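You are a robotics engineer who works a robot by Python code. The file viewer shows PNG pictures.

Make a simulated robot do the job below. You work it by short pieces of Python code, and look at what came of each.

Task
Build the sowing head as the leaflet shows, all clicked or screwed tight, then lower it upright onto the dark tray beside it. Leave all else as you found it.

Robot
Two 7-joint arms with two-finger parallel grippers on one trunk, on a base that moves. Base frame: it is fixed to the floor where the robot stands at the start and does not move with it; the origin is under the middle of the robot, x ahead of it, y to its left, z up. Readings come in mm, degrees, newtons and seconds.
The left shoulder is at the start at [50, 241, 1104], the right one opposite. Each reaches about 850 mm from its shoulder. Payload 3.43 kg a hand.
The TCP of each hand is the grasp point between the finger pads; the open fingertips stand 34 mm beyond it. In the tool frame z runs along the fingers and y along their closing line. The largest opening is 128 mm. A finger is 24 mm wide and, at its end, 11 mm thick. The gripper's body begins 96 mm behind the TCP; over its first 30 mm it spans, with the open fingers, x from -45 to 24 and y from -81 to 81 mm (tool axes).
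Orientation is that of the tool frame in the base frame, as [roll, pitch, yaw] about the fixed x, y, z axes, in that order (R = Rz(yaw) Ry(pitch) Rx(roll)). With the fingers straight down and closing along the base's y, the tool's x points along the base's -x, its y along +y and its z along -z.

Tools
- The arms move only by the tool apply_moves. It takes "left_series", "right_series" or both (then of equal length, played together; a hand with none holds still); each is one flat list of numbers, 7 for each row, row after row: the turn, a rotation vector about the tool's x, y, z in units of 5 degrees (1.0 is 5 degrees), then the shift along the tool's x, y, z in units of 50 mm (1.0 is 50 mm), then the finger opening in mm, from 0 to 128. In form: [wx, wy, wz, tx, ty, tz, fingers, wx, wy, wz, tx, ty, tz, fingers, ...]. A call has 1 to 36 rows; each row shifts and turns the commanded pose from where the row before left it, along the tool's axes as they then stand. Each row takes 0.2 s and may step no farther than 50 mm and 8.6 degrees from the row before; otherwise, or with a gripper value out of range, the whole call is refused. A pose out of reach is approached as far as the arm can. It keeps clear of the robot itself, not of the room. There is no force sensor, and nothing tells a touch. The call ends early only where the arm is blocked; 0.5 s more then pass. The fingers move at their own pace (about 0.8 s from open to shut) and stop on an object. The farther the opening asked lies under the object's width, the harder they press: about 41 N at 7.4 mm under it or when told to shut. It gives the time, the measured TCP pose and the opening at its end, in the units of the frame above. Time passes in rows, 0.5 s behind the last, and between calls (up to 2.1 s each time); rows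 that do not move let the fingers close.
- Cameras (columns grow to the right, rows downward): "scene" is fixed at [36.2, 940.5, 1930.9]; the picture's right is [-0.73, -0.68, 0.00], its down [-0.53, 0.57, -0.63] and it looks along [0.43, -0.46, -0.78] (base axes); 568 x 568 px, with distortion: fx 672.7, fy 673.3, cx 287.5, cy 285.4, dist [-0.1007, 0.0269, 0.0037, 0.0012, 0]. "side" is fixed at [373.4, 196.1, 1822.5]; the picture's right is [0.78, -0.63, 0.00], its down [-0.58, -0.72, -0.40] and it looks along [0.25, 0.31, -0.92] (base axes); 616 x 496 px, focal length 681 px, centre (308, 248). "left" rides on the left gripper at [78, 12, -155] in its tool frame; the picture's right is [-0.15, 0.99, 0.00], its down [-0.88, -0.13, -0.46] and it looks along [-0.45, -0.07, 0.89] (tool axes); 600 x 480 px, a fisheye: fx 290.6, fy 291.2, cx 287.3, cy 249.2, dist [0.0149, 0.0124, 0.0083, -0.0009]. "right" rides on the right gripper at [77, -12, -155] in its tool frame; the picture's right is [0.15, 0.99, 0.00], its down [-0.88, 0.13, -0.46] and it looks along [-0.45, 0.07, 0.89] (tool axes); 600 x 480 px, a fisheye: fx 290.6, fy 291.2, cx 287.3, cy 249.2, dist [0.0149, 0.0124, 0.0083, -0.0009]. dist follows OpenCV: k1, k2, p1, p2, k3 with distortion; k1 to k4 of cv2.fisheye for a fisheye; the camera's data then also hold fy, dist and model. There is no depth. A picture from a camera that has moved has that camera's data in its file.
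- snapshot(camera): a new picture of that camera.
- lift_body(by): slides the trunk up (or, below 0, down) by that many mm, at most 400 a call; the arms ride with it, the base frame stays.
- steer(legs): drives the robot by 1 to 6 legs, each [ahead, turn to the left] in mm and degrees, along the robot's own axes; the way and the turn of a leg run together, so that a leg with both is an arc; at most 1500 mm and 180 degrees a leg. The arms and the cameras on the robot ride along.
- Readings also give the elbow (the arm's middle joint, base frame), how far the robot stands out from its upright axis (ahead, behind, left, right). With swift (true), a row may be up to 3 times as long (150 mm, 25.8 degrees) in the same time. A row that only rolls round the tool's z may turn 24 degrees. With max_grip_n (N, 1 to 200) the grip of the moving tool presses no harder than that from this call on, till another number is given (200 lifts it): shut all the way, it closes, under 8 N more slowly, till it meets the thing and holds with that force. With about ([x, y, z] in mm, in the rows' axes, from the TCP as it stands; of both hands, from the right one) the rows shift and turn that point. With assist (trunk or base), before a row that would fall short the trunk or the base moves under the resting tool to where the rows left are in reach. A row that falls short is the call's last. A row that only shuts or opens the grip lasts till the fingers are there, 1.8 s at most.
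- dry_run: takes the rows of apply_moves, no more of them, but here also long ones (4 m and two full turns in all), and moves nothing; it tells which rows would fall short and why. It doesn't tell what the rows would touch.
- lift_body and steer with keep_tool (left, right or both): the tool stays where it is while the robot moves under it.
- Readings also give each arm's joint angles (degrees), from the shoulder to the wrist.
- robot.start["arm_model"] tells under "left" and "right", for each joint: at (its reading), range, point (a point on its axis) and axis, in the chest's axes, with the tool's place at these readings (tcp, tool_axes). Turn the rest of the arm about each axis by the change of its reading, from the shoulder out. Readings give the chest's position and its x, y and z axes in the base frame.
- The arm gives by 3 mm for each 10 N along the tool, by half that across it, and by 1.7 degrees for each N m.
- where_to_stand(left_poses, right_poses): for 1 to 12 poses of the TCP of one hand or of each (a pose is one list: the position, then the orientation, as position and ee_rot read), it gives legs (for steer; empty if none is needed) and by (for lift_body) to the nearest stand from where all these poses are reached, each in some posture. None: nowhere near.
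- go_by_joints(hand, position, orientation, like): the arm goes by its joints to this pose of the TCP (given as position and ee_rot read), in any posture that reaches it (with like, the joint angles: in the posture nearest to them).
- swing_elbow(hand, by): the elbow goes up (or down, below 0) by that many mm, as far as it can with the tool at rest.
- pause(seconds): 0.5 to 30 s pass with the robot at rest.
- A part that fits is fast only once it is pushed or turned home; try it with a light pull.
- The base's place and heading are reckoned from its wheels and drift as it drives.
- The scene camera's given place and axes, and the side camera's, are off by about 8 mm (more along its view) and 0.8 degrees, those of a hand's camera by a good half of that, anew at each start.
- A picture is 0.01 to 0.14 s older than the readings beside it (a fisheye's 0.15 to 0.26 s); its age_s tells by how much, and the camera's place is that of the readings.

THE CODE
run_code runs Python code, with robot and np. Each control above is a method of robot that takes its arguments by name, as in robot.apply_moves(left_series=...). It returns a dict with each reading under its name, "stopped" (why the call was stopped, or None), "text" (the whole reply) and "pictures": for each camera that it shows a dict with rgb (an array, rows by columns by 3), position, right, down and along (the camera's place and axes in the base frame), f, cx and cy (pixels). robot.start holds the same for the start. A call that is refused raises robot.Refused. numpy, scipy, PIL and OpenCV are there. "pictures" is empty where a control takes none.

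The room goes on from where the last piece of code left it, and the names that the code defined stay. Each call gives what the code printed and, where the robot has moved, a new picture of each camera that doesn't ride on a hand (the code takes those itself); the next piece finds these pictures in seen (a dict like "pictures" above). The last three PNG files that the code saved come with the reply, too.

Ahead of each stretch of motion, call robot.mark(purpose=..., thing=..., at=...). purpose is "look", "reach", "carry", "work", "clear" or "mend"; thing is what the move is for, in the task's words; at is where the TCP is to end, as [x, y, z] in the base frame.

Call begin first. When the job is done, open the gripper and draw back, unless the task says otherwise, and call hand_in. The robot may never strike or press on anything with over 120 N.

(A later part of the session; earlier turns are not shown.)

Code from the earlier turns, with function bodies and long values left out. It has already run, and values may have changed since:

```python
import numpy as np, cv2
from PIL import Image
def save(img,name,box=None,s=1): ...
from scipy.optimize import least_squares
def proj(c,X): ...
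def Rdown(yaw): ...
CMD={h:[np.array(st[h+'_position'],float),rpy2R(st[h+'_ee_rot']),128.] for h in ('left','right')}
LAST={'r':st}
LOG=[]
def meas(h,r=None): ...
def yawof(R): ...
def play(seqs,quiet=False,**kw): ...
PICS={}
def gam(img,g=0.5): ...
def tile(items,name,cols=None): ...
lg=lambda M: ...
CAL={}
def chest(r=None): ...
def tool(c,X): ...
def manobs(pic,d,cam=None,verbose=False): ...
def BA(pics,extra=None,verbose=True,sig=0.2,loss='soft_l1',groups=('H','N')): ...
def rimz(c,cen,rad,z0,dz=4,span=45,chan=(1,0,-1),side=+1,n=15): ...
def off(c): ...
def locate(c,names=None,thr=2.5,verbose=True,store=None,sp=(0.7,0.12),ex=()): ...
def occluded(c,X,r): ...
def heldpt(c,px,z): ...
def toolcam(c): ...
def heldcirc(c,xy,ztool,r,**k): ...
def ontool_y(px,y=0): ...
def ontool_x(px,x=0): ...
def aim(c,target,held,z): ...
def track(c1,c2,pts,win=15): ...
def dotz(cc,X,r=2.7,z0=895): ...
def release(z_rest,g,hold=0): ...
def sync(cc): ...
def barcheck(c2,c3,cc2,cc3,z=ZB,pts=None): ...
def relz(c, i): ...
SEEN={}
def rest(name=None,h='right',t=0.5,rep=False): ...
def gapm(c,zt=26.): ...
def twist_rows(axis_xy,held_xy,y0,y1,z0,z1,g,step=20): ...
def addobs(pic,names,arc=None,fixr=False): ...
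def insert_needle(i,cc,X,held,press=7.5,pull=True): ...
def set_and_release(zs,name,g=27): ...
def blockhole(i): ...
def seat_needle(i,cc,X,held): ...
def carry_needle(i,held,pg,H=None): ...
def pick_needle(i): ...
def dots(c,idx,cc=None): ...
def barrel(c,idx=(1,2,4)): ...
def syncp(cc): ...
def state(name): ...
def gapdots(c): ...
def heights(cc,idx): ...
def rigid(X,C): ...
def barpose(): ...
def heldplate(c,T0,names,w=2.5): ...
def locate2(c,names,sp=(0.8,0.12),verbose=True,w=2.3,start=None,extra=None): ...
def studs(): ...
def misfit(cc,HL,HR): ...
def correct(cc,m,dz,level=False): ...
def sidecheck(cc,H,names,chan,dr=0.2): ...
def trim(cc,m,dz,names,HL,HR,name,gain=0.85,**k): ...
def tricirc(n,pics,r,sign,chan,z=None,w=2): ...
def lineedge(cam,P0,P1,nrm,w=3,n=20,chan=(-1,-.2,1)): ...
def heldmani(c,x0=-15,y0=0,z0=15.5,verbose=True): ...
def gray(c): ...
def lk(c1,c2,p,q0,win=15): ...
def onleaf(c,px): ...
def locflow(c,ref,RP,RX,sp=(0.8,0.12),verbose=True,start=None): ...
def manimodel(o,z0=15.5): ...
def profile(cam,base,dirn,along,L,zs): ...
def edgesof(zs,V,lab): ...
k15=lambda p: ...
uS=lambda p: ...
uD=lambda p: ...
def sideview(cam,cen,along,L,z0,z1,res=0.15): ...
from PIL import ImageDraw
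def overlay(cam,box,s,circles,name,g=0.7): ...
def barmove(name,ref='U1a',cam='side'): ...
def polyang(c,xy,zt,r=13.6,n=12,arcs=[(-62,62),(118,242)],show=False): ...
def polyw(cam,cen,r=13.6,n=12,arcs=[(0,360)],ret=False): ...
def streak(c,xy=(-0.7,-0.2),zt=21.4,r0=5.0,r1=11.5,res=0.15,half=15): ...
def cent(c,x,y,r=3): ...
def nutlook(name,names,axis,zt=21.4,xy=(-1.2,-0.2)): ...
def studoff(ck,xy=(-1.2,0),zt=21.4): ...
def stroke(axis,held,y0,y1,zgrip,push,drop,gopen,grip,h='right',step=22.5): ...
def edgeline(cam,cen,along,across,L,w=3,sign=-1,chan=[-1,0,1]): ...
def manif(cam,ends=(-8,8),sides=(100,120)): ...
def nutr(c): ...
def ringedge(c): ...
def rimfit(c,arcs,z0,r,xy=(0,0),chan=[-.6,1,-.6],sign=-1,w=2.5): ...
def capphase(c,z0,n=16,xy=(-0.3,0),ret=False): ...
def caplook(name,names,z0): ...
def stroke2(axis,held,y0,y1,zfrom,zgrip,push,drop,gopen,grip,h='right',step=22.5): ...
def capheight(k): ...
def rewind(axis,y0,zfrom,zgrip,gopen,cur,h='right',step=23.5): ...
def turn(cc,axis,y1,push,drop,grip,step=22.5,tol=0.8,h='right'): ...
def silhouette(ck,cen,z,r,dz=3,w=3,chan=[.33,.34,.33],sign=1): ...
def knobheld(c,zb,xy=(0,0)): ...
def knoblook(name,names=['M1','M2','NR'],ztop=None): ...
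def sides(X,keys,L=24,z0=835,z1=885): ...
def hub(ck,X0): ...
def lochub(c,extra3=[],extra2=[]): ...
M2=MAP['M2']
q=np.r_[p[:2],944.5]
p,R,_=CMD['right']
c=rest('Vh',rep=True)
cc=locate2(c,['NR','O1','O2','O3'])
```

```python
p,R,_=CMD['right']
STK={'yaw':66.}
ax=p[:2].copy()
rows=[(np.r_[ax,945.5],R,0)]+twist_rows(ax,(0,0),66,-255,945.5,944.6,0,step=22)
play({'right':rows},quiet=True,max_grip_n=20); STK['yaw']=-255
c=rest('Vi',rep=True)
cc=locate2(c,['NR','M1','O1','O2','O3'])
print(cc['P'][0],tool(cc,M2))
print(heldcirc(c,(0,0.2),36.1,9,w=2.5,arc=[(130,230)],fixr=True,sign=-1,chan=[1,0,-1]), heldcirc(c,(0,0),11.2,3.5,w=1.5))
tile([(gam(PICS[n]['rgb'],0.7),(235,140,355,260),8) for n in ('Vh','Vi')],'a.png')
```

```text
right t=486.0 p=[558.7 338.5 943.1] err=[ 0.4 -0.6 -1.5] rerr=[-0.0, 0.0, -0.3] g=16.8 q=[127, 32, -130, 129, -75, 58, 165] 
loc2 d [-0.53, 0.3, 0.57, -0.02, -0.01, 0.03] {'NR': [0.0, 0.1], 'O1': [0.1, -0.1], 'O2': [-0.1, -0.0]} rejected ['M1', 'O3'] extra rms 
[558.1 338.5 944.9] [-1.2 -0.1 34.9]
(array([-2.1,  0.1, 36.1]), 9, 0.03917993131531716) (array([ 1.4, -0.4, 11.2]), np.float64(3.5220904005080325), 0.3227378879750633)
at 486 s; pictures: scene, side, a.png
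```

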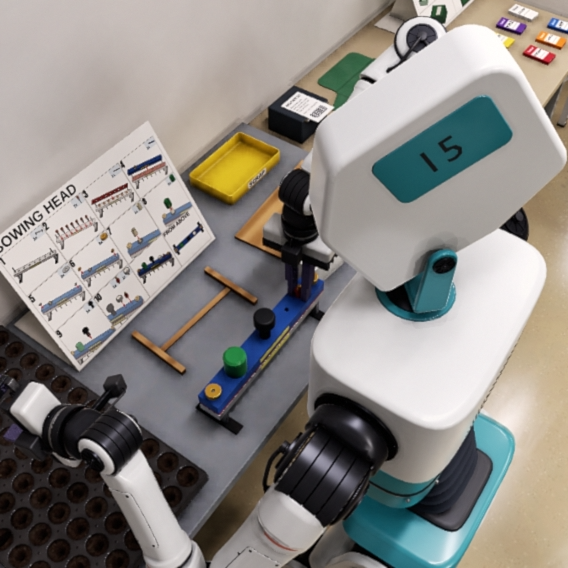

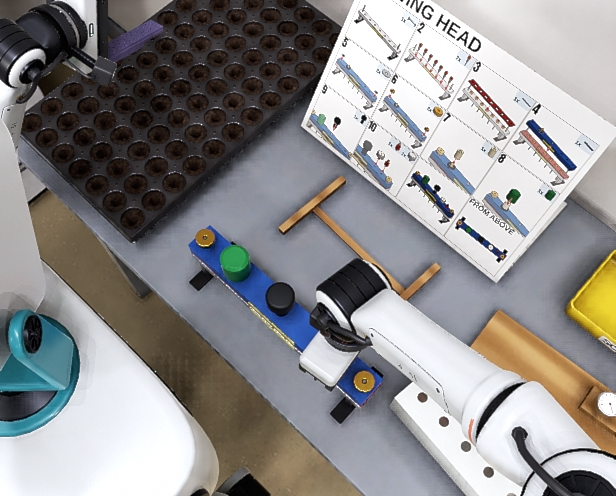

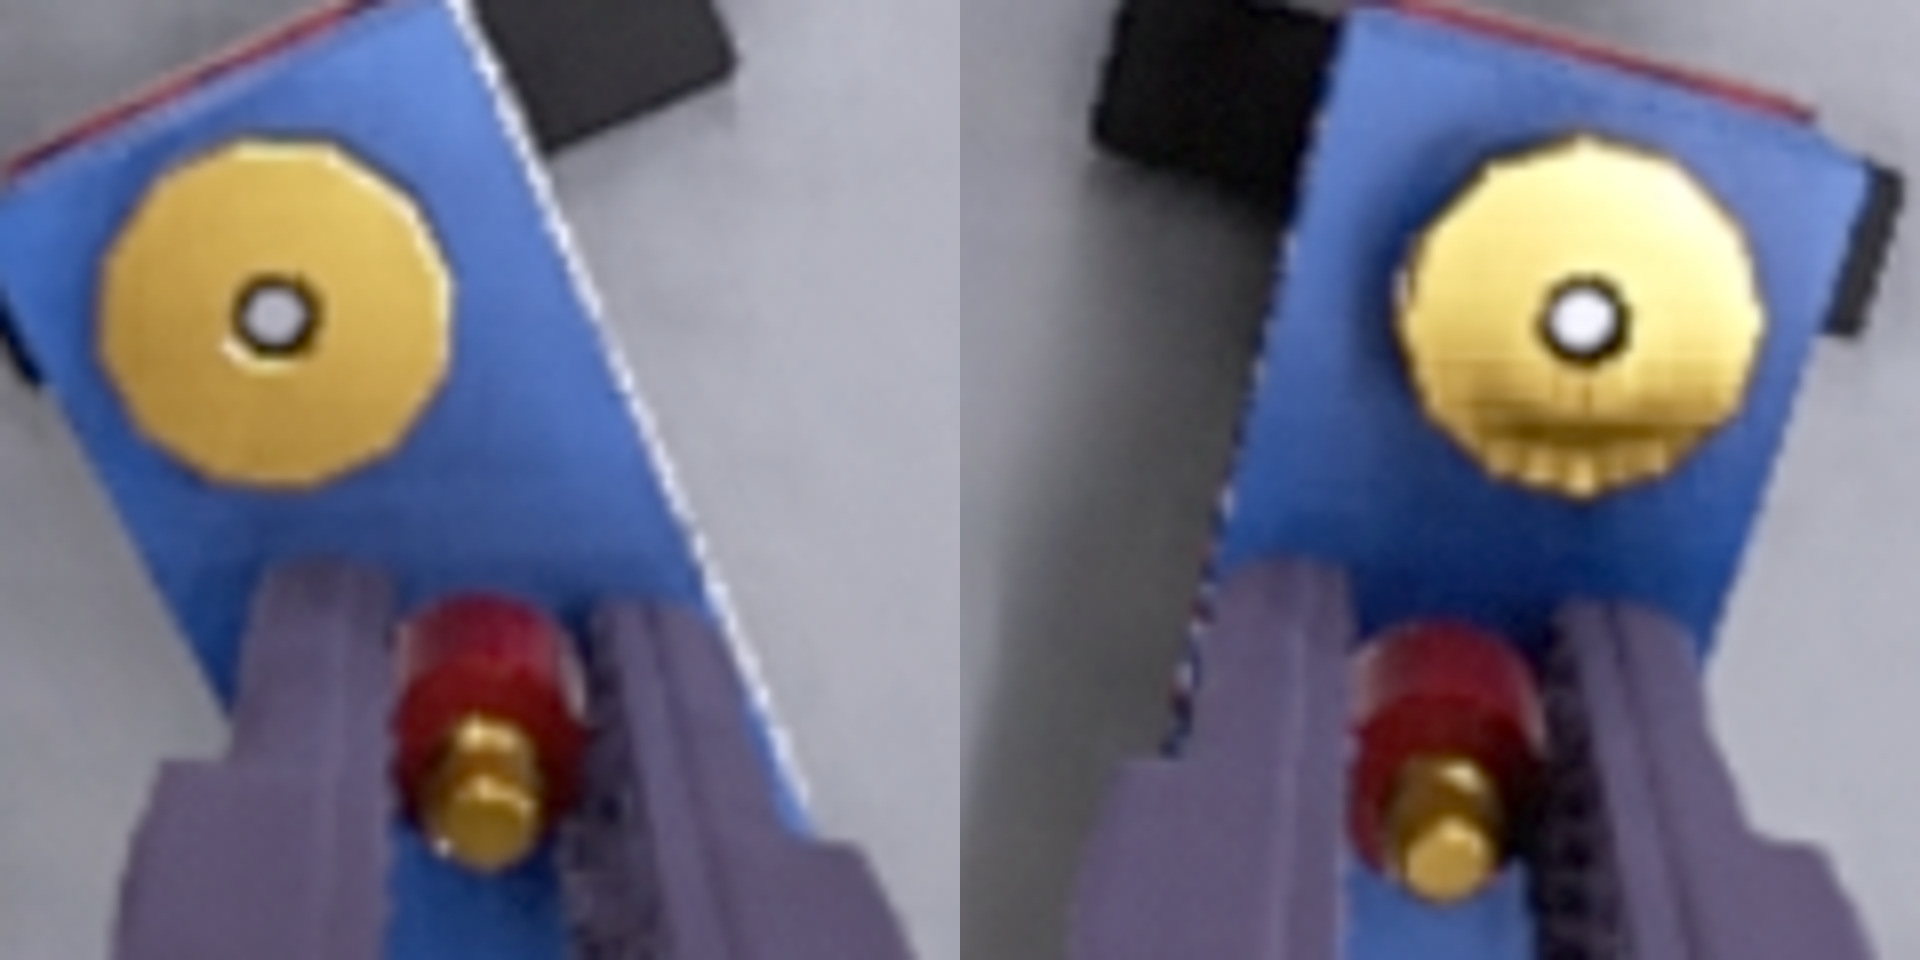

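```python
prev=None
for l in LOG:
    h,pc,Rc,pm,Rm,t=l
    if h=='right' and t>285:
        e=lg(Rm@Rc.T)
        print(round(t,1),'cmd',np.round(pc,1),'err',np.round(pm-pc,1),'yaw',round(yawof(Rc)),'lag',np.round(e[2],2))
```

```text
287.7 cmd [563.3 301.  946.7] err [1.2 0.  1.1] yaw -179 lag 1.0
289.0 cmd [565.  300.6 947.5] err [-1.4  0.2 -1.2] yaw -179 lag -0.1
291.6 cmd [789.2  -4.3 908. ] err [-1.2  0.6 -2. ] yaw -155 lag -0.0
293.2 cmd [789.4  -4.3 863.7] err [-0.1 -1.4  0.3] yaw -155 lag 0.0
294.5 cmd [790.1  -4.8 864.9] err [-0.7  0.1  0.2] yaw -155 lag 0.0
301.8 cmd [515.5 569.5 967. ] err [-0.1  0.7 -1.2] yaw 86 lag 0.1
303.3 cmd [518.3 601.1 963.8] err [ 0.6 -0.2  0. ] yaw 86 lag 0.1
304.8 cmd [518.3 601.  955.5] err [ 1.  -1.1  3. ] yaw 86 lag 0.1
306.5 cmd [518.1 601.1 949. ] err [ 0.9 -0.7  1.8] yaw 72 lag 0.0
310.4 cmd [518.7 601.1 947.8] err [ 0.5 -0.6  2.7] yaw 122 lag -0.3
319.0 cmd [518.5 601.3 947.2] err [-1.  -0.2  3.4] yaw 122 lag -0.1
328.1 cmd [518.3 601.6 946.2] err [ 0.2 -0.1  0.6] yaw 122 lag -0.7
336.3 cmd [518.3 601.6 946.5] err [ 2.   0.  -0.4] yaw -148 lag 0.1
338.2 cmd [518.6 601.6 946.1] err [1.7 0.2 0. ] yaw -174 lag 1.1
339.6 cmd [518.8 601.6 946.1] err [1.6 0.2 0.2] yaw 172 lag 0.9
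340.9 cmd [519. 601. 946.] err [ 1.7 -0.1 -0.6] yaw 172 lag 0.1
344.9 cmd [723.3 178.5 918. ] err [ 0.1 -1.  -0.4] yaw -80 lag 0.0
346.7 cmd [723.4 178.5 874.5] err [0.3 0.4 0.2] yaw -80 lag 0.1
348.4 cmd [723.2 178.8 874.4] err [0.5 0.2 0.2] yaw -80 lag 0.1
351.8 cmd [533.1 512.7 982. ] err [0.2 1.5 3.8] yaw -82 lag -0.1
353.3 cmd [528.8 539.1 979.5] err [ 0.5 -0.2 -1.3] yaw -82 lag -0.1
354.8 cmd [528.8 539.4 970. ] err [ 0.3 -1.6  0.6] yaw -82 lag 0.0
355.8 cmd [528.8 539.4 957. ] err [ 1.1 -1.4  1.6] yaw -82 lag 0.0
357.2 cmd [528.5 539.9 952.8] err [ 0.7 -2.4  2.6] yaw -82 lag 0.0
358.5 cmd [528.5 539.9 957.3] err [-0.1 -0.9  1.3] yaw -82 lag 0.0
360.0 cmd [528.5 539.9 948.8] err [ 0.4 -1.3  5.9] yaw -82 lag 0.0
361.5 cmd [528.5 539.9 955.4] err [ 0.8 -0.9  2.1] yaw -82 lag 0.0
362.9 cmd [528.5 539.9 953.6] err [-0.4 -2.7 -0.4] yaw -82 lag -0.0
366.7 cmd [759.5 114.6 922. ] err [ 1.8 -0.4 -0.7] yaw -10 lag 0.1
368.3 cmd [759.5 114.6 878. ] err [0.7 1.9 0.7] yaw -10 lag 0.0
370.6 cmd [759.5 114.6 878.2] err [ 0.7 -0.3  0.4] yaw -10 lag 0.0
374.6 cmd [528.8 538.6 999. ] err [-0.4 -0.4  3.3] yaw 86 lag 0.1
376.3 cmd [529.2 539.  971. ] err [1.1 0.1 4.3] yaw 86 lag 0.1
379.2 cmd [529.5 538.6 970.8] err [-1.1 -1.4  3. ] yaw -84 lag 0.2
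381.7 cmd [529.1 538.6 969.8] err [0.2 1.1 3.8] yaw 120 lag 0.2
390.4 cmd [529.2 538.8 963. ] err [ 1.7 -4.  -4.5] yaw 120 lag -0.2
394.8 cmd [529.3 538.8 963.5] err [-1.2 -1.3 -1. ] yaw 75 lag 0.2
400.3 cmd [529.3 538.8 961.2] err [-0.4 -0.5  1.3] yaw 131 lag -0.4
403.9 cmd [529.3 538.8 962.5] err [-0.2 -1.7 -3.4] yaw -4 lag 0.3
408.0 cmd [529.3 538.8 958.1] err [-0.7 -1.8  1.5] yaw -178 lag 0.4
410.3 cmd [529.2 539.1 956.5] err [-0.8 -2.   2.8] yaw 164 lag 1.5
411.7 cmd [529.2 537.5 959.1] err [ 0.1 -1.9 -1.8] yaw 164 lag 0.1
416.4 cmd [784.7 204.7 936. ] err [ 0.9 -3.1 -1.7] yaw -40 lag 0.1
418.4 cmd [785.4 204.8 896. ] err [ 0.4  0.4 -1.2] yaw -40 lag 0.1
420.4 cmd [785.4 204.8 895.4] err [ 0.7 -0.8 -0. ] yaw -40 lag 0.1
424.9 cmd [542.1 450.1 998. ] err [-0.2 -0.8  1.6] yaw 82 lag -0.2
426.4 cmd [542.  449.9 990. ] err [ 0.4 -0.9 -1.4] yaw 82 lag -0.2
428.0 cmd [542. 450. 983.] err [ 0.3 -1.3  1.4] yaw 82 lag -0.2
428.8 cmd [542.  450.  977.5] err [ 0.  -0.5  3.6] yaw 82 lag -0.1
433.1 cmd [542.  449.9 976.9] err [ 0.4 -0.1  3.6] yaw 127 lag -0.1
437.6 cmd [542.1 450.1 978.5] err [0.1 0.  0.6] yaw 80 lag 0.3
442.9 cmd [541.9 450.2 975.5] err [ 0.1 -0.2  2. ] yaw 125 lag -0.0
447.5 cmd [542.1 450.1 977.5] err [ 0.3 -0.6 -1.8] yaw 80 lag 0.1
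452.9 cmd [541.9 449.8 973.3] err [ 0.6 -0.   2. ] yaw 125 lag -0.1
456.8 cmd [542.1 450.1 976.5] err [-0.5 -0.1  0. ] yaw 20 lag 0.0
460.6 cmd [542.2 449.8 973.4] err [-0.4  0.3  1.9] yaw -135 lag 0.5
462.8 cmd [542.2 449.8 971.4] err [ 0.3 -0.2  2.5] yaw -149 lag 2.2
464.1 cmd [542.3 450.2 973.3] err [-0.8 -0.3 -0.4] yaw -147 lag 0.1
468.0 cmd [833.5   6.1 915. ] err [-3.1 -2.5 -2.3] yaw -35 lag -0.1
469.9 cmd [833.7   4.9 880. ] err [ 0.4  1.  -0.1] yaw -35 lag -0.1
471.2 cmd [833.7   4.9 879.9] err [-0.3 -0.4  0.5] yaw -35 lag -0.1
476.0 cmd [557.9 339.6 982. ] err [-0.8  0.6  1.2] yaw 66 lag 0.0
477.6 cmd [558.1 339.4 963. ] err [ 1.4 -0.5 -1.4] yaw 66 lag 0.0
479.0 cmd [558.2 339.8 952. ] err [ 0.6 -1.  -2.1] yaw 66 lag -0.1
480.2 cmd [558.3 339.1 944.5] err [0.1 0.6 3.4] yaw 66 lag 0.0
481.3 cmd [558.3 339.1 939. ] err [0.1 0.6 8.9] yaw 66 lag 0.0
485.5 cmd [558.3 339.1 944.6] err [ 0.3 -0.6 -1.4] yaw 105 lag -0.2
at 486 s; pictures: none, as the robot has not moved
```

```python
CC={}
for n,nm in (('Vg',['NR','O1','O2','O3']),('Vh',['NR','O1','O2','O3']),('Vi',['NR','O1','O2'])):
    CC[n]=locate2(PICS[n],nm,verbose=False)
ims=[]
for n in CC:
    ck=CC[n]; d=M2-ck['position']; d[2]=0; d/=np.linalg.norm(d); al=np.array([d[1],-d[0],0])
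    ims.append(gam(sideview(ck,M2,al,14,875,965,res=0.1),0.7))
im=Image.fromarray(np.hstack(ims)); dr=ImageDraw.Draw(im)
for z in range(880,965,5): dr.line([(0,(965-z)*10),(8,(965-z)*10)],fill='yellow'); dr.text((10,(965-z)*10-5),str(z),fill='yellow')
im.save('a.png')
tile([(gam(SEEN[n]['scene']['rgb'],0.7),(275,260,330,315),16) for n in ('Vc','Vi')],'b.png')
```

```text
at 486 s; pictures: a.png, b.png
```

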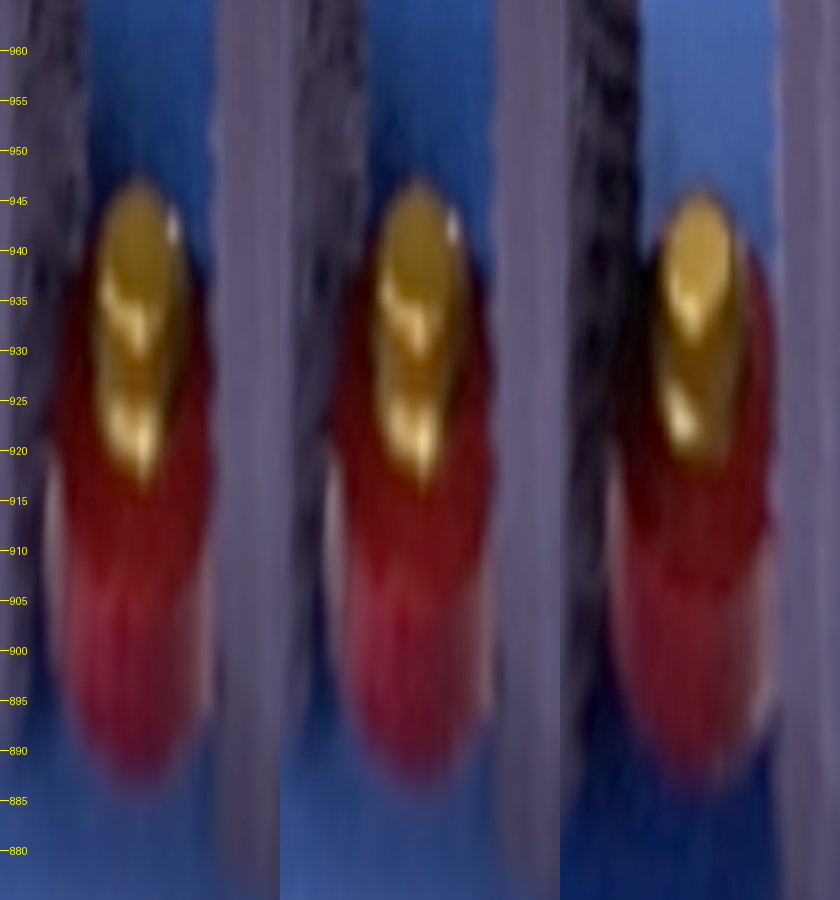

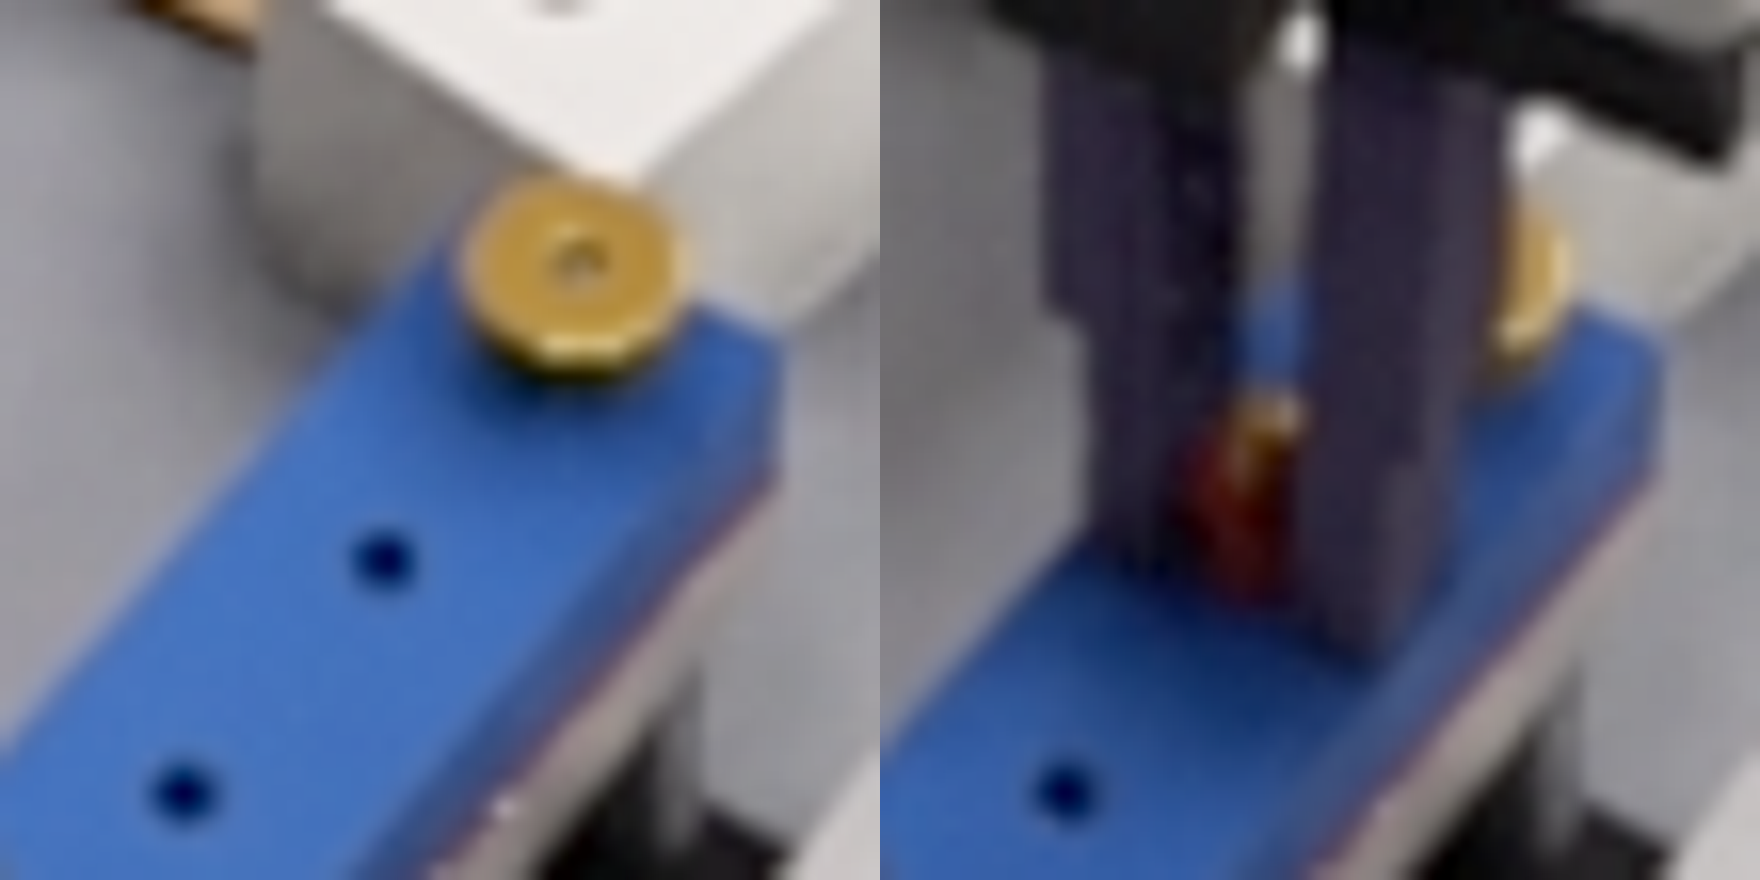

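```python
syncp(cc); p,R,_=CMD['right']
r0=[meas('right',robot.pause(seconds=0.5)) for _ in range(1)]
print('before',np.round(lg(r0[0][1]@R.T),2))
play({'right':[(p,R,0),(p,Rdown(-257.5),0),(p,Rdown(-260),0)]},quiet=True,max_grip_n=200); STK['yaw']=-260
print(np.round(lg(meas('right')[1]@CMD['right'][1].T),2), LAST['r']['right_joints'] if 'right_joints' in LAST['r'] else list(LAST['r'].keys()))
c=rest('Vj',rep=True)
cc=locate2(c,['NR','O1','O2'])
print(cc['P'][0],tool(cc,M2))
CC['Vi']=locate2(PICS['Vi'],['NR','O1','O2'],verbose=False)
print(yawof(CC['Vi']['P'][1]),yawof(cc['P'][1]))
tile([(gam(PICS[n]['rgb'],0.7),(265,195,325,260),14) for n in ('Vi','Vj')],'a.png')
```

```text
before [-0.   0.  -0.3]
[ 0.2 -0.1 -0.2] ['stopped', 'text', 'clock', 'left_position', 'left_ee_rot', 'left_gripper_width', 'left_joint angles', 'left_elbow', 'right_position', 'right_ee_rot', 'right_gripper_width', 'right_joint angles', 'right_elbow', "right joints allow a turn about the tool's z of", 'trunk travel left (down, up)', 'robot x, y, heading', 'stands out', 'chest position', 'chest axes', 'pictures']
right t=487.8 p=[558.3 338.9 943.1] err=[ 0.2  0.4 -1.8] rerr=[0.31, -0.05, -0.2] g=16.4 q=[127, 32, -130, 129, -75, 58, 170] 
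loc2 d [-0.43, -0.52, 1.53, -0.06, -0.02, 0.02] {'NR': [0.0, 0.1], 'O1': [0.1, -0.0], 'O2': [-0.1, -0.1]} rejected [] extra rms 
[557.9 338.9 945. ] [-0.6 -0.2 35. ]
104.69868088866065 99.8356528389079
at 488 s; pictures: scene, side, a.png
```

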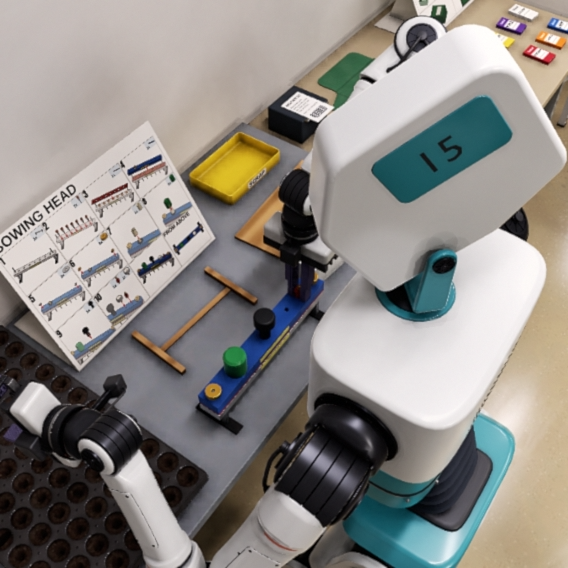

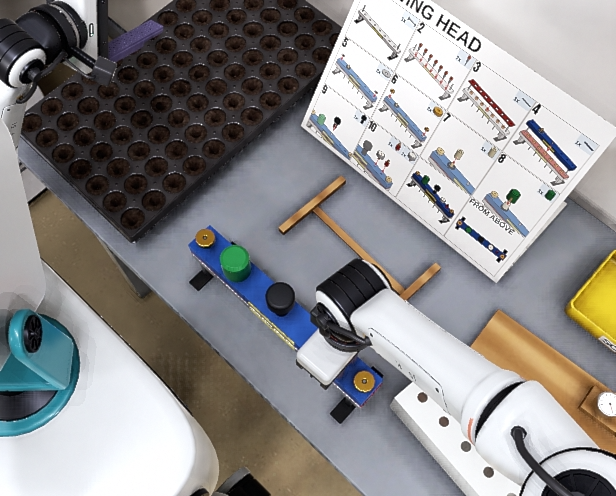

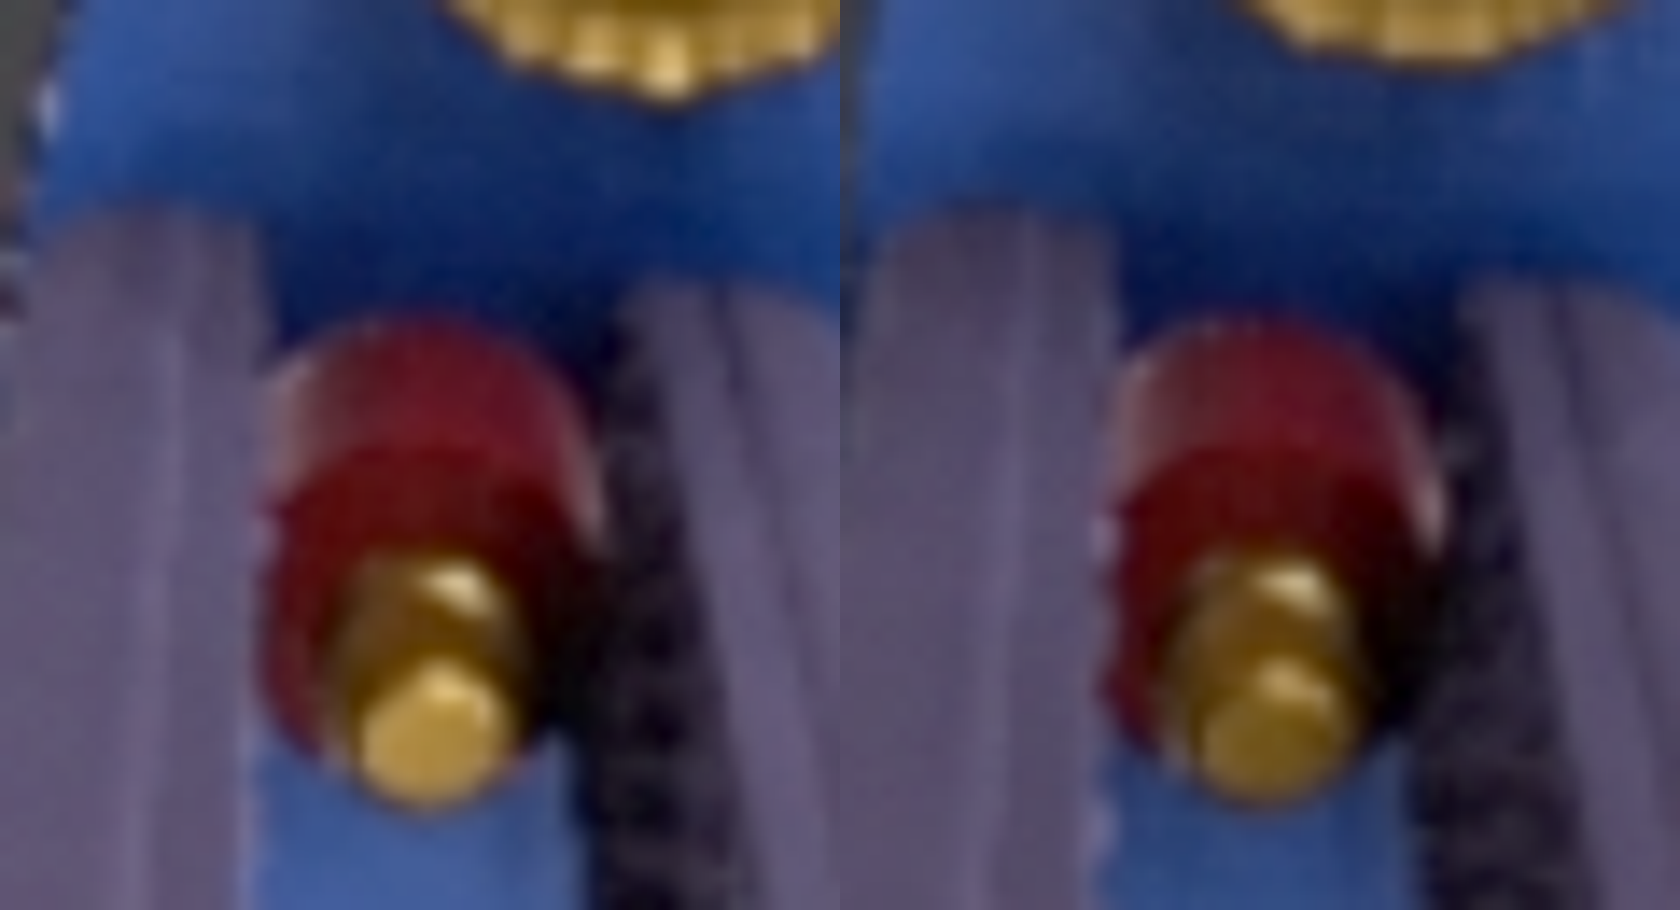

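```python
syncp(cc); p,R,_=CMD['right']
play({'right':[(p+[0,0,2.2],R,0)]},quiet=True)
c=rest('Vk',rep=True)
cc=locate2(c,['NR','O1','O2'])
print(cc['P'][0],tool(cc,M2))
tile([(gam(PICS[n]['rgb'],0.7),(265,150,355,260),9) for n in ('Vj','Vk')],'a.png')
```

```text
right t=488.9 p=[558.4 339.5 944.7] err=[ 0.5  0.6 -2.5] rerr=[0.08, 0.12, 0.2] g=16.4 q=[127, 32, -130, 129, -74, 58, 169] 
loc2 d [0.15, -0.19, 0.92, -0.06, -0.01, -0.01] {'NR': [-0.0, 0.0], 'O1': [0.1, -0.0], 'O2': [-0.1, -0.1]} rejected [] extra rms 
[557.8 338.9 945.9] [-0.7 -0.3 35.9]
at 489 s; pictures: scene, side, a.png
```

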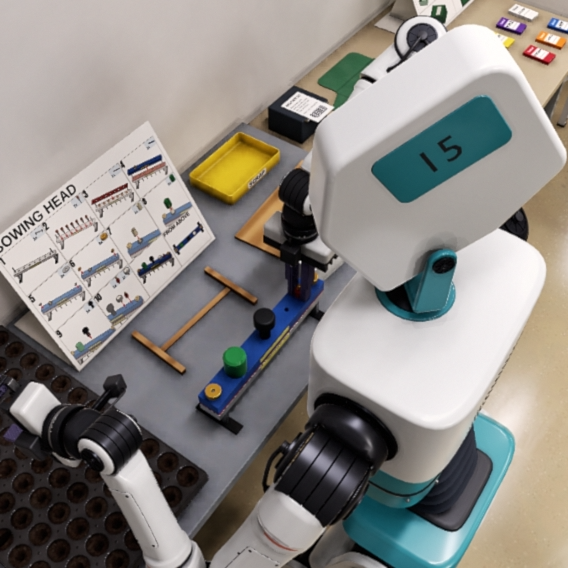

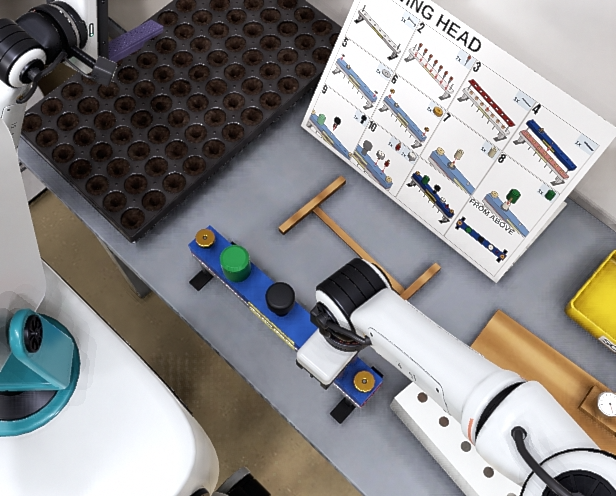

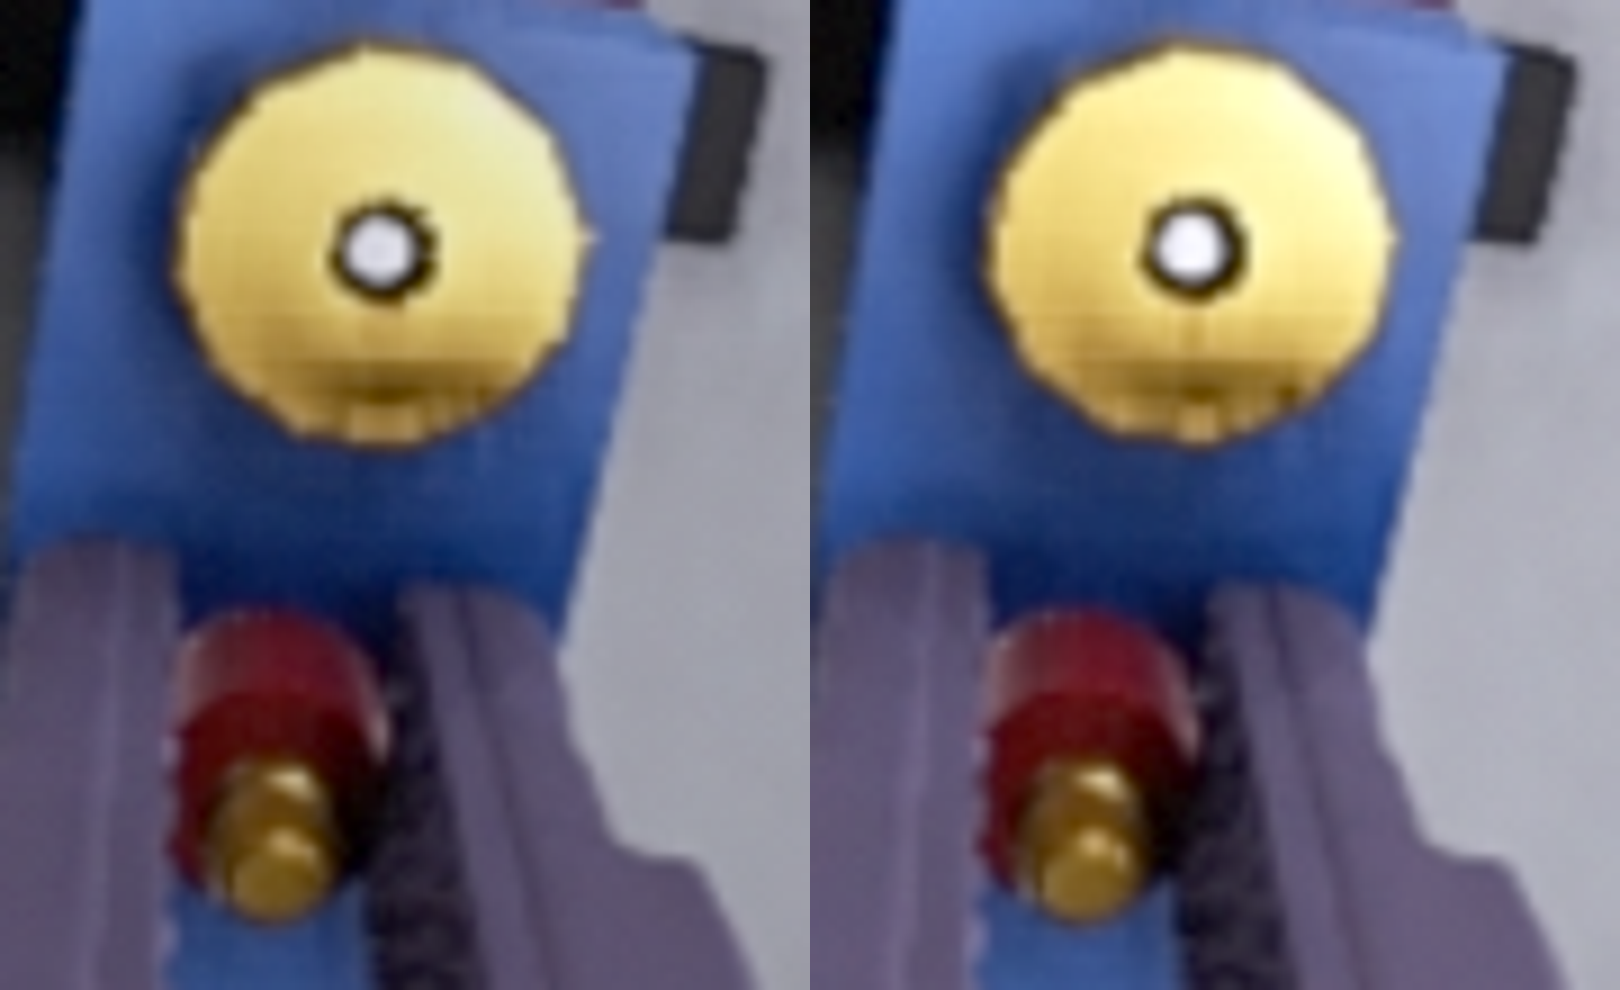

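```python
def shiftfit(a,b,box,mask=None):
    A=cv2.GaussianBlur(cv2.cvtColor(a,cv2.COLOR_RGB2GRAY).astype(np.float32),(0,0),0.7); B=cv2.GaussianBlur(cv2.cvtColor(b,cv2.COLOR_RGB2GRAY).astype(np.float32),(0,0),0.7)
    x0,y0,x1,y1=box; X,Y=np.meshgrid(np.arange(x0,x1),np.arange(y0,y1)); from scipy.ndimage import map_coordinates
    ref=A[y0:y1,x0:x1].ravel()
    s=least_squares(lambda d:(map_coordinates(B,[Y.ravel()+d[1],X.ravel()+d[0]],order=3)*d[2]+d[3]-ref),[0.01,0.01,1,0],loss='soft_l1',f_scale=4,diff_step=None,x_scale=[1,1,.1,10],jac='3-point')
    return s.x[:2]
S0=CAL['S0']; X=np.r_[M2[:2],1050.]
print('px per mm z',proj(S0,X+[0,0,1])-proj(S0,X))
for a,b in (('Vi','Vj'),('Vj','Vk'),('Vf','Vg'),('Vg','Vh')):
    print(a,b,[np.round(shiftfit(SEEN[a]['scene']['rgb'],SEEN[b]['scene']['rgb'],bx),2) for bx in ((275,170,308,225),(262,222,312,262),(200,330,270,410))])
save(gam(SEEN['Vk']['scene']['rgb'],0.7),'a.png',(240,150,360,320),6)
```

```text
px per mm z [[ 0.  -0.4]]
Vi Vj [array([0.1, 0.1]), array([-0.2, -0.3]), array([-0.,  0.])]
Vj Vk [array([-0.1, -0.5]), array([-0. , -0.3]), array([-0.,  0.])]
Vf Vg [array([0. , 2.1]), array([-0.1,  1.9]), array([ 0., -0.])]
Vg Vh [array([0.1, 0. ]), array([0.1, 0. ]), array([-0., -0.])]
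at 489 s; pictures: a.png
```

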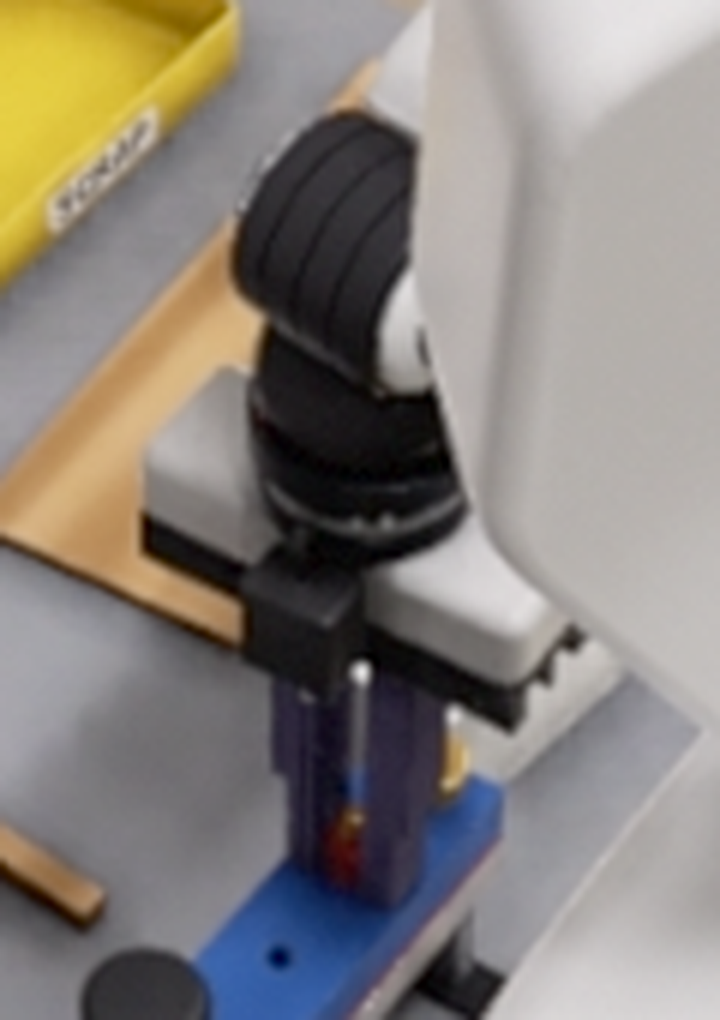

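```python
p,R,_=CMD['right']
play({'right':[(p+[0,0,2.0],R,0)]},quiet=True)
c=rest('Vl',rep=True)
cc=locate2(c,['NR','O1','O2'])
print(cc['P'][0],tool(cc,M2))
for a,b in (('Vk','Vl'),):
    print(a,b,[np.round(shiftfit(SEEN[a]['scene']['rgb'],SEEN[b]['scene']['rgb'],bx),2).tolist() for bx in ((275,170,308,225),(262,222,312,262),(200,330,270,410))])
tile([(gam(PICS[n]['rgb'],0.7),(265,150,355,260),9) for n in ('Vk','Vl')],'a.png')
```

```text
right t=490.0 p=[558.8 338.1 946. ] err=[ 0.9 -0.8 -3.2] rerr=[0.08, 0.12, 0.2] g=16.4 q=[127, 32, -130, 129, -74, 58, 169] 
loc2 d [0.42, 0.44, 1.17, -0.04, -0.02, 0.01] {'NR': [-0.0, 0.1], 'O1': [0.1, -0.1], 'O2': [-0.1, -0.0]} rejected [] extra rms 
[558.4 339.  947.4] [-0.7  0.3 37.4]
Vk Vl [[-0.32, -0.79], [-0.24, -0.63], [-0.0, 0.0]]
at 490 s; pictures: scene, side, a.png
```

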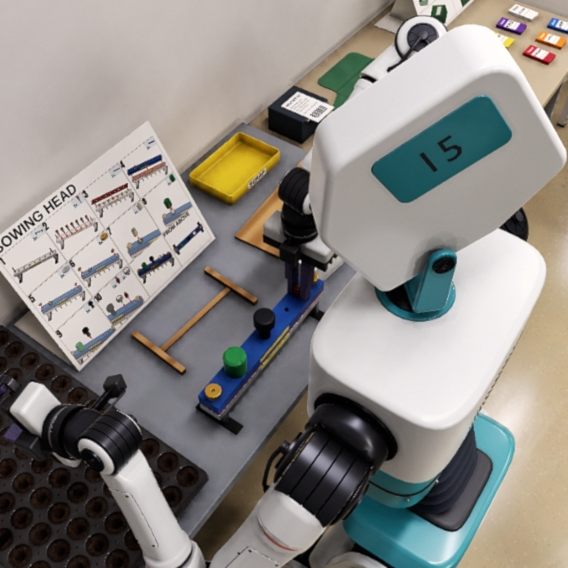

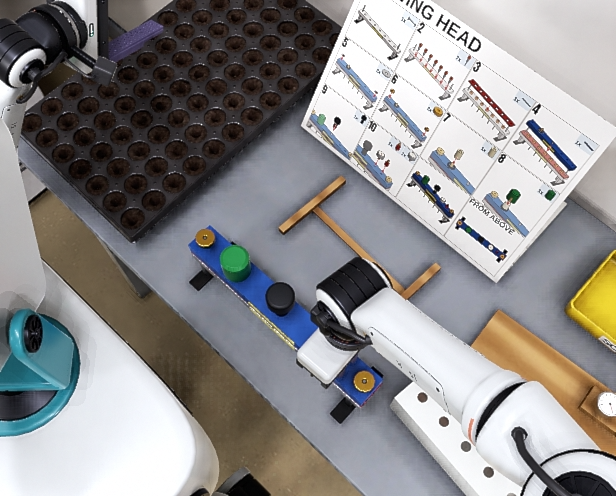

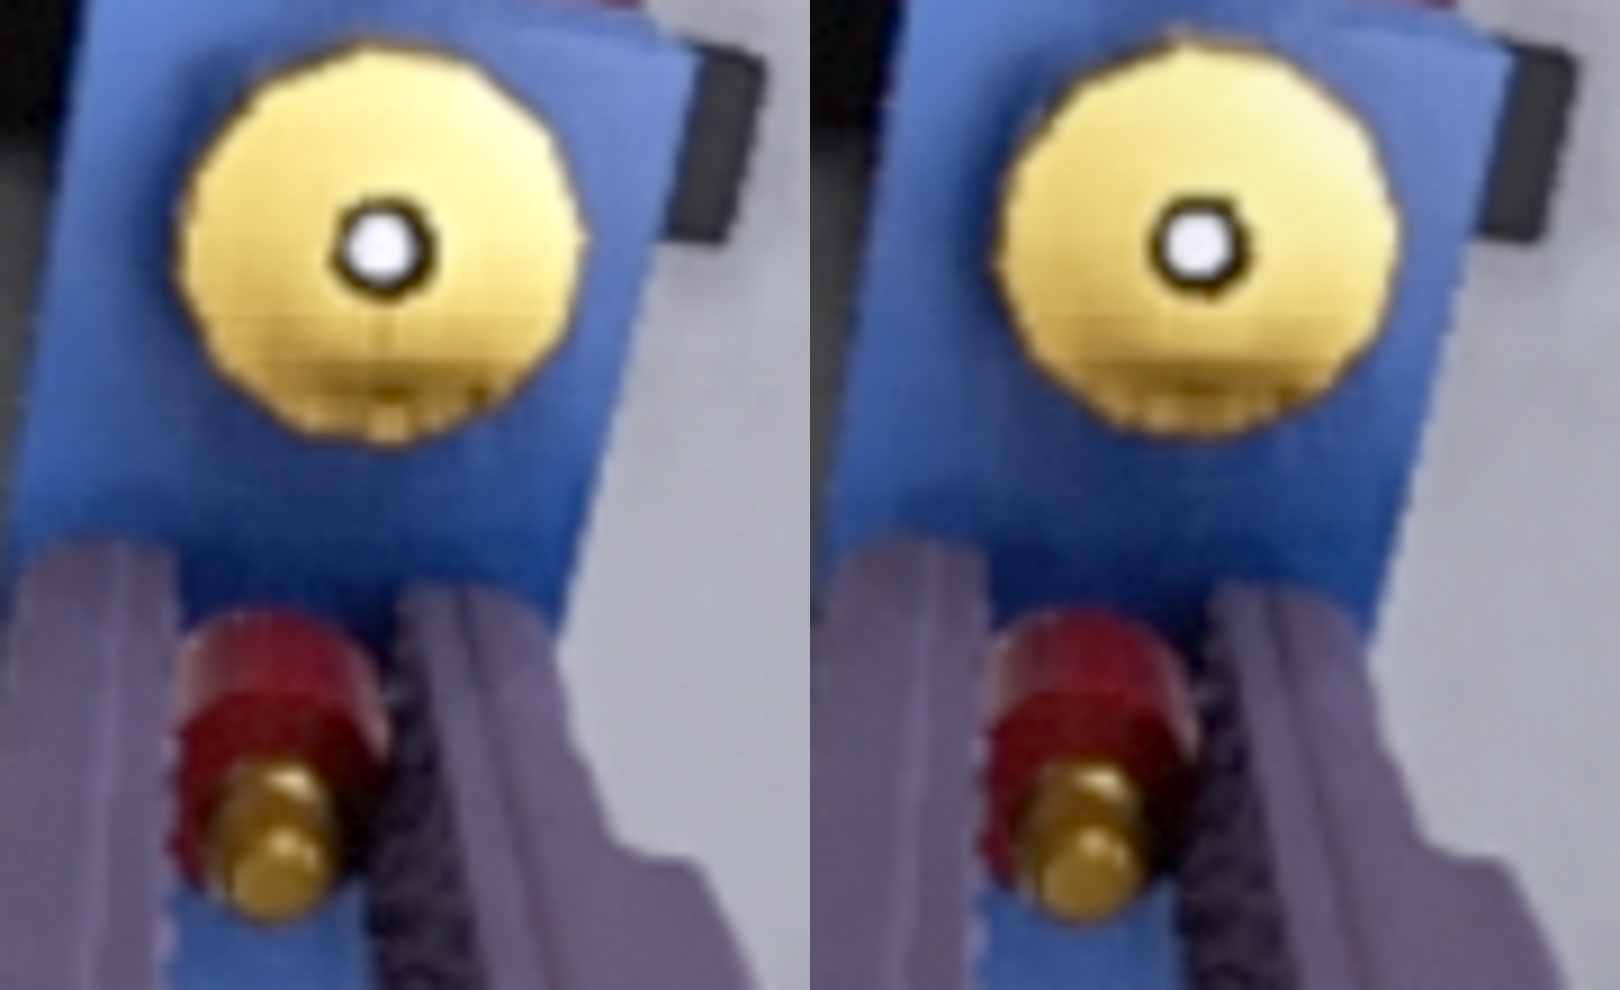

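```python
for l in LOG:
    h,pc,Rc,pm,Rm,t=l
    if h=='right' and 24<t<140: print(round(t,1),'cmd',np.round(pc,1),'meas z',round(pm[2],1),'err',np.round(pm-pc,1))
```

```text
25.8 cmd [520.7 579.  998. ] meas z 996.4 err [-0.5  0.1 -1.6]
26.9 cmd [520.8 577.3 933.7] meas z 931.9 err [-0.1  0.4 -1.8]
28.0 cmd [520.8 577.3 916. ] meas z 915.9 err [-0.8  0.5 -0.1]
28.9 cmd [520.8 577.3 908. ] meas z 915.9 err [-0.7  0.5  7.9]
30.0 cmd [520.8 577.3 921.5] meas z 920.3 err [ 0.1  0.8 -1.2]
31.5 cmd [520.8 577.3 922. ] meas z 921.2 err [ 0.8  0.6 -0.8]
32.9 cmd [520.3 577.3 922. ] meas z 921.1 err [ 0.8  0.7 -0.9]
34.0 cmd [520.3 577.3 910. ] meas z 919.3 err [ 0.9 -0.3  9.3]
35.0 cmd [520.3 577.3 924.5] meas z 922.3 err [ 1.3 -0.  -2.2]
36.1 cmd [520.3 577.3 920. ] meas z 919.2 err [ 1.7 -0.4 -0.8]
40.0 cmd [619.2 195.6 922. ] meas z 922.4 err [0.2 0.3 0.4]
42.8 cmd [ 527.   536.9 1000. ] meas z 999.8 err [-3.   2.1 -0.2]
44.6 cmd [527.6 536.7 910.4] meas z 920.5 err [-0.1  0.8 10.1]
45.6 cmd [527.6 536.7 925.4] meas z 924.8 err [ 1.1 -0.8 -0.6]
46.5 cmd [527.6 536.7 952. ] meas z 953.4 err [ 3.6 -2.7  1.4]
48.6 cmd [528.1 536.8 919.4] meas z 920.8 err [ 0.3 -0.8  1.4]
49.9 cmd [528.1 536.8 909.4] meas z 920.3 err [ 0.6 -1.1 10.9]
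51.3 cmd [528.1 536.8 924.4] meas z 924.6 err [-2.1  0.8  0.2]
52.9 cmd [528.1 536.8 905.4] meas z 916.5 err [-0.7  0.2 11.1]
57.4 cmd [529.2 534.8 916.4] meas z 917.3 err [-0.2 -0.2  0.9]
58.6 cmd [529.2 534.8 922.5] meas z 923.7 err [-0.2  0.4  1.2]
60.0 cmd [529.2 534.8 915.5] meas z 916.5 err [-0.4 -1.1  1. ]
65.1 cmd [620.1 153.6 921. ] meas z 920.0 err [ 0.3  0.3 -1. ]
68.5 cmd [533.2 494.8 997. ] meas z 997.1 err [-0.5 -0.8  0.1]
70.7 cmd [534.4 494.9 910.4] meas z 918.1 err [-0.8 -1.   7.7]
72.1 cmd [534.4 494.9 921.9] meas z 922.1 err [1.  0.7 0.2]
73.9 cmd [534.4 494.9 917.4] meas z 919.7 err [1.6 1.3 2.3]
77.6 cmd [620.5 111.6 921. ] meas z 921.8 err [1.3 0.6 0.8]
80.9 cmd [539.7 453.4 997. ] meas z 997.4 err [-0.4 -0.5  0.4]
83.0 cmd [540.9 454.4 914.2] meas z 920.0 err [ 0.5 -2.4  5.8]
84.2 cmd [540.9 454.4 918.7] meas z 919.3 err [1.8 0.1 0.6]
87.8 cmd [621.1  68.9 921. ] meas z 920.5 err [ 1.6  0.9 -0.5]
91.2 cmd [546.1 410.7 997. ] meas z 998.8 err [-1.1  1.4  1.8]
93.2 cmd [547.2 409.4 911.3] meas z 918.2 err [-1.7  1.   6.9]
94.3 cmd [547.2 409.4 915.8] meas z 915.6 err [ 2.1 -0.8 -0.2]
98.0 cmd [621.4  27.2 921. ] meas z 921.4 err [-1.   2.9  0.4]
101.3 cmd [553.  370.6 997. ] meas z 997.2 err [0.6 1.4 0.2]
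103.4 cmd [552.  369.3 915.4] meas z 919.4 err [0.4 0.9 4. ]
104.5 cmd [552.  369.3 919.9] meas z 920.5 err [1.9 1.6 0.6]
108.0 cmd [621.9 -14.9 921. ] meas z 921.2 err [-2.   1.7  0.2]
111.5 cmd [559.5 327.2 997. ] meas z 998.0 err [-0.8  1.4  1. ]
113.6 cmd [558.5 326.1 913.9] meas z 919.1 err [-0.1  0.9  5.2]
114.7 cmd [558.5 326.1 918.4] meas z 918.2 err [ 0.4  1.9 -0.2]
115.8 cmd [562.5 330.1 976.4] meas z 977.0 err [0.  0.7 0.6]
118.3 cmd [669.  503.8 900. ] meas z 901.9 err [2.3 0.6 1.9]
120.8 cmd [534.2 494.1 922. ] meas z 921.3 err [ 0.9  1.7 -0.7]
122.5 cmd [533.3 490.8 922. ] meas z 921.0 err [ 2.4  3.4 -1. ]
123.8 cmd [534.4 494.6 921.7] meas z 920.9 err [ 1.2 -0.4 -0.8]
125.1 cmd [534.4 494.6 914.2] meas z 921.5 err [1.  0.1 7.3]
126.4 cmd [534.4 494.6 921.2] meas z 921.5 err [1.1 0.1 0.3]
127.6 cmd [534.4 494.6 922.5] meas z 924.2 err [-0.1 -2.1  1.7]
129.1 cmd [534.6 494.9 947.7] meas z 948.6 err [ 0.5 -2.7  0.9]
130.2 cmd [534.6 494.9 913.2] meas z 922.0 err [-0.7 -0.3  8.8]
131.3 cmd [534.6 494.9 919.2] meas z 922.0 err [-0.6 -0.3  2.8]
134.6 cmd [560. 470. 980.] meas z 979.7 err [-0.3 -2.4 -0.3]
137.6 cmd [668.7 501.7 867. ] meas z 865.3 err [ 0.9  0.3 -1.7]
139.6 cmd [668.5 503.1 866.6] meas z 865.3 err [ 1.  -1.  -1.3]
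at 490 s; pictures: none, as the robot has not moved
```

```python
syncp(cc); p,R,_=CMD['right']
robot.mark(purpose='mend',thing='red valve',at=[float(M2[0]),float(M2[1]),945.])
play({'right':[(p+[0,0,8],R,0),(p+[0,0,17],R,0)]},quiet=True)
c=rest('Vm',rep=True)
cc=locate2(c,['NR','O1','O2'])
print(cc['P'][0],tool(cc,M2))
tile([(gam(PICS[n]['rgb'],0.7),(265,150,355,260),9) for n in ('Vl','Vm')],'a.png')
tile([(gam(SEEN[n]['scene']['rgb'],0.7),(275,255,330,315),16) for n in ('Vj','Vm')],'b.png')
```

```text
right t=491.3 p=[558.1 338.2 964.5] err=[-0.3 -0.8  0.1] rerr=[0.08, 0.12, 0.2] g=16.4 q=[129, 33, -128, 129, -71, 60, 168] 
loc2 d [0.13, -0.2, 0.71, -0.05, -0.01, -0.01] {'NR': [-0.0, 0.1], 'O1': [0.1, -0.1], 'O2': [-0.1, -0.0]} rejected [] extra rms 
[557.6 338.5 964.8] [-1.1 -0.6 54.8]
at 491 s; pictures: scene, side, a.png, b.png
```

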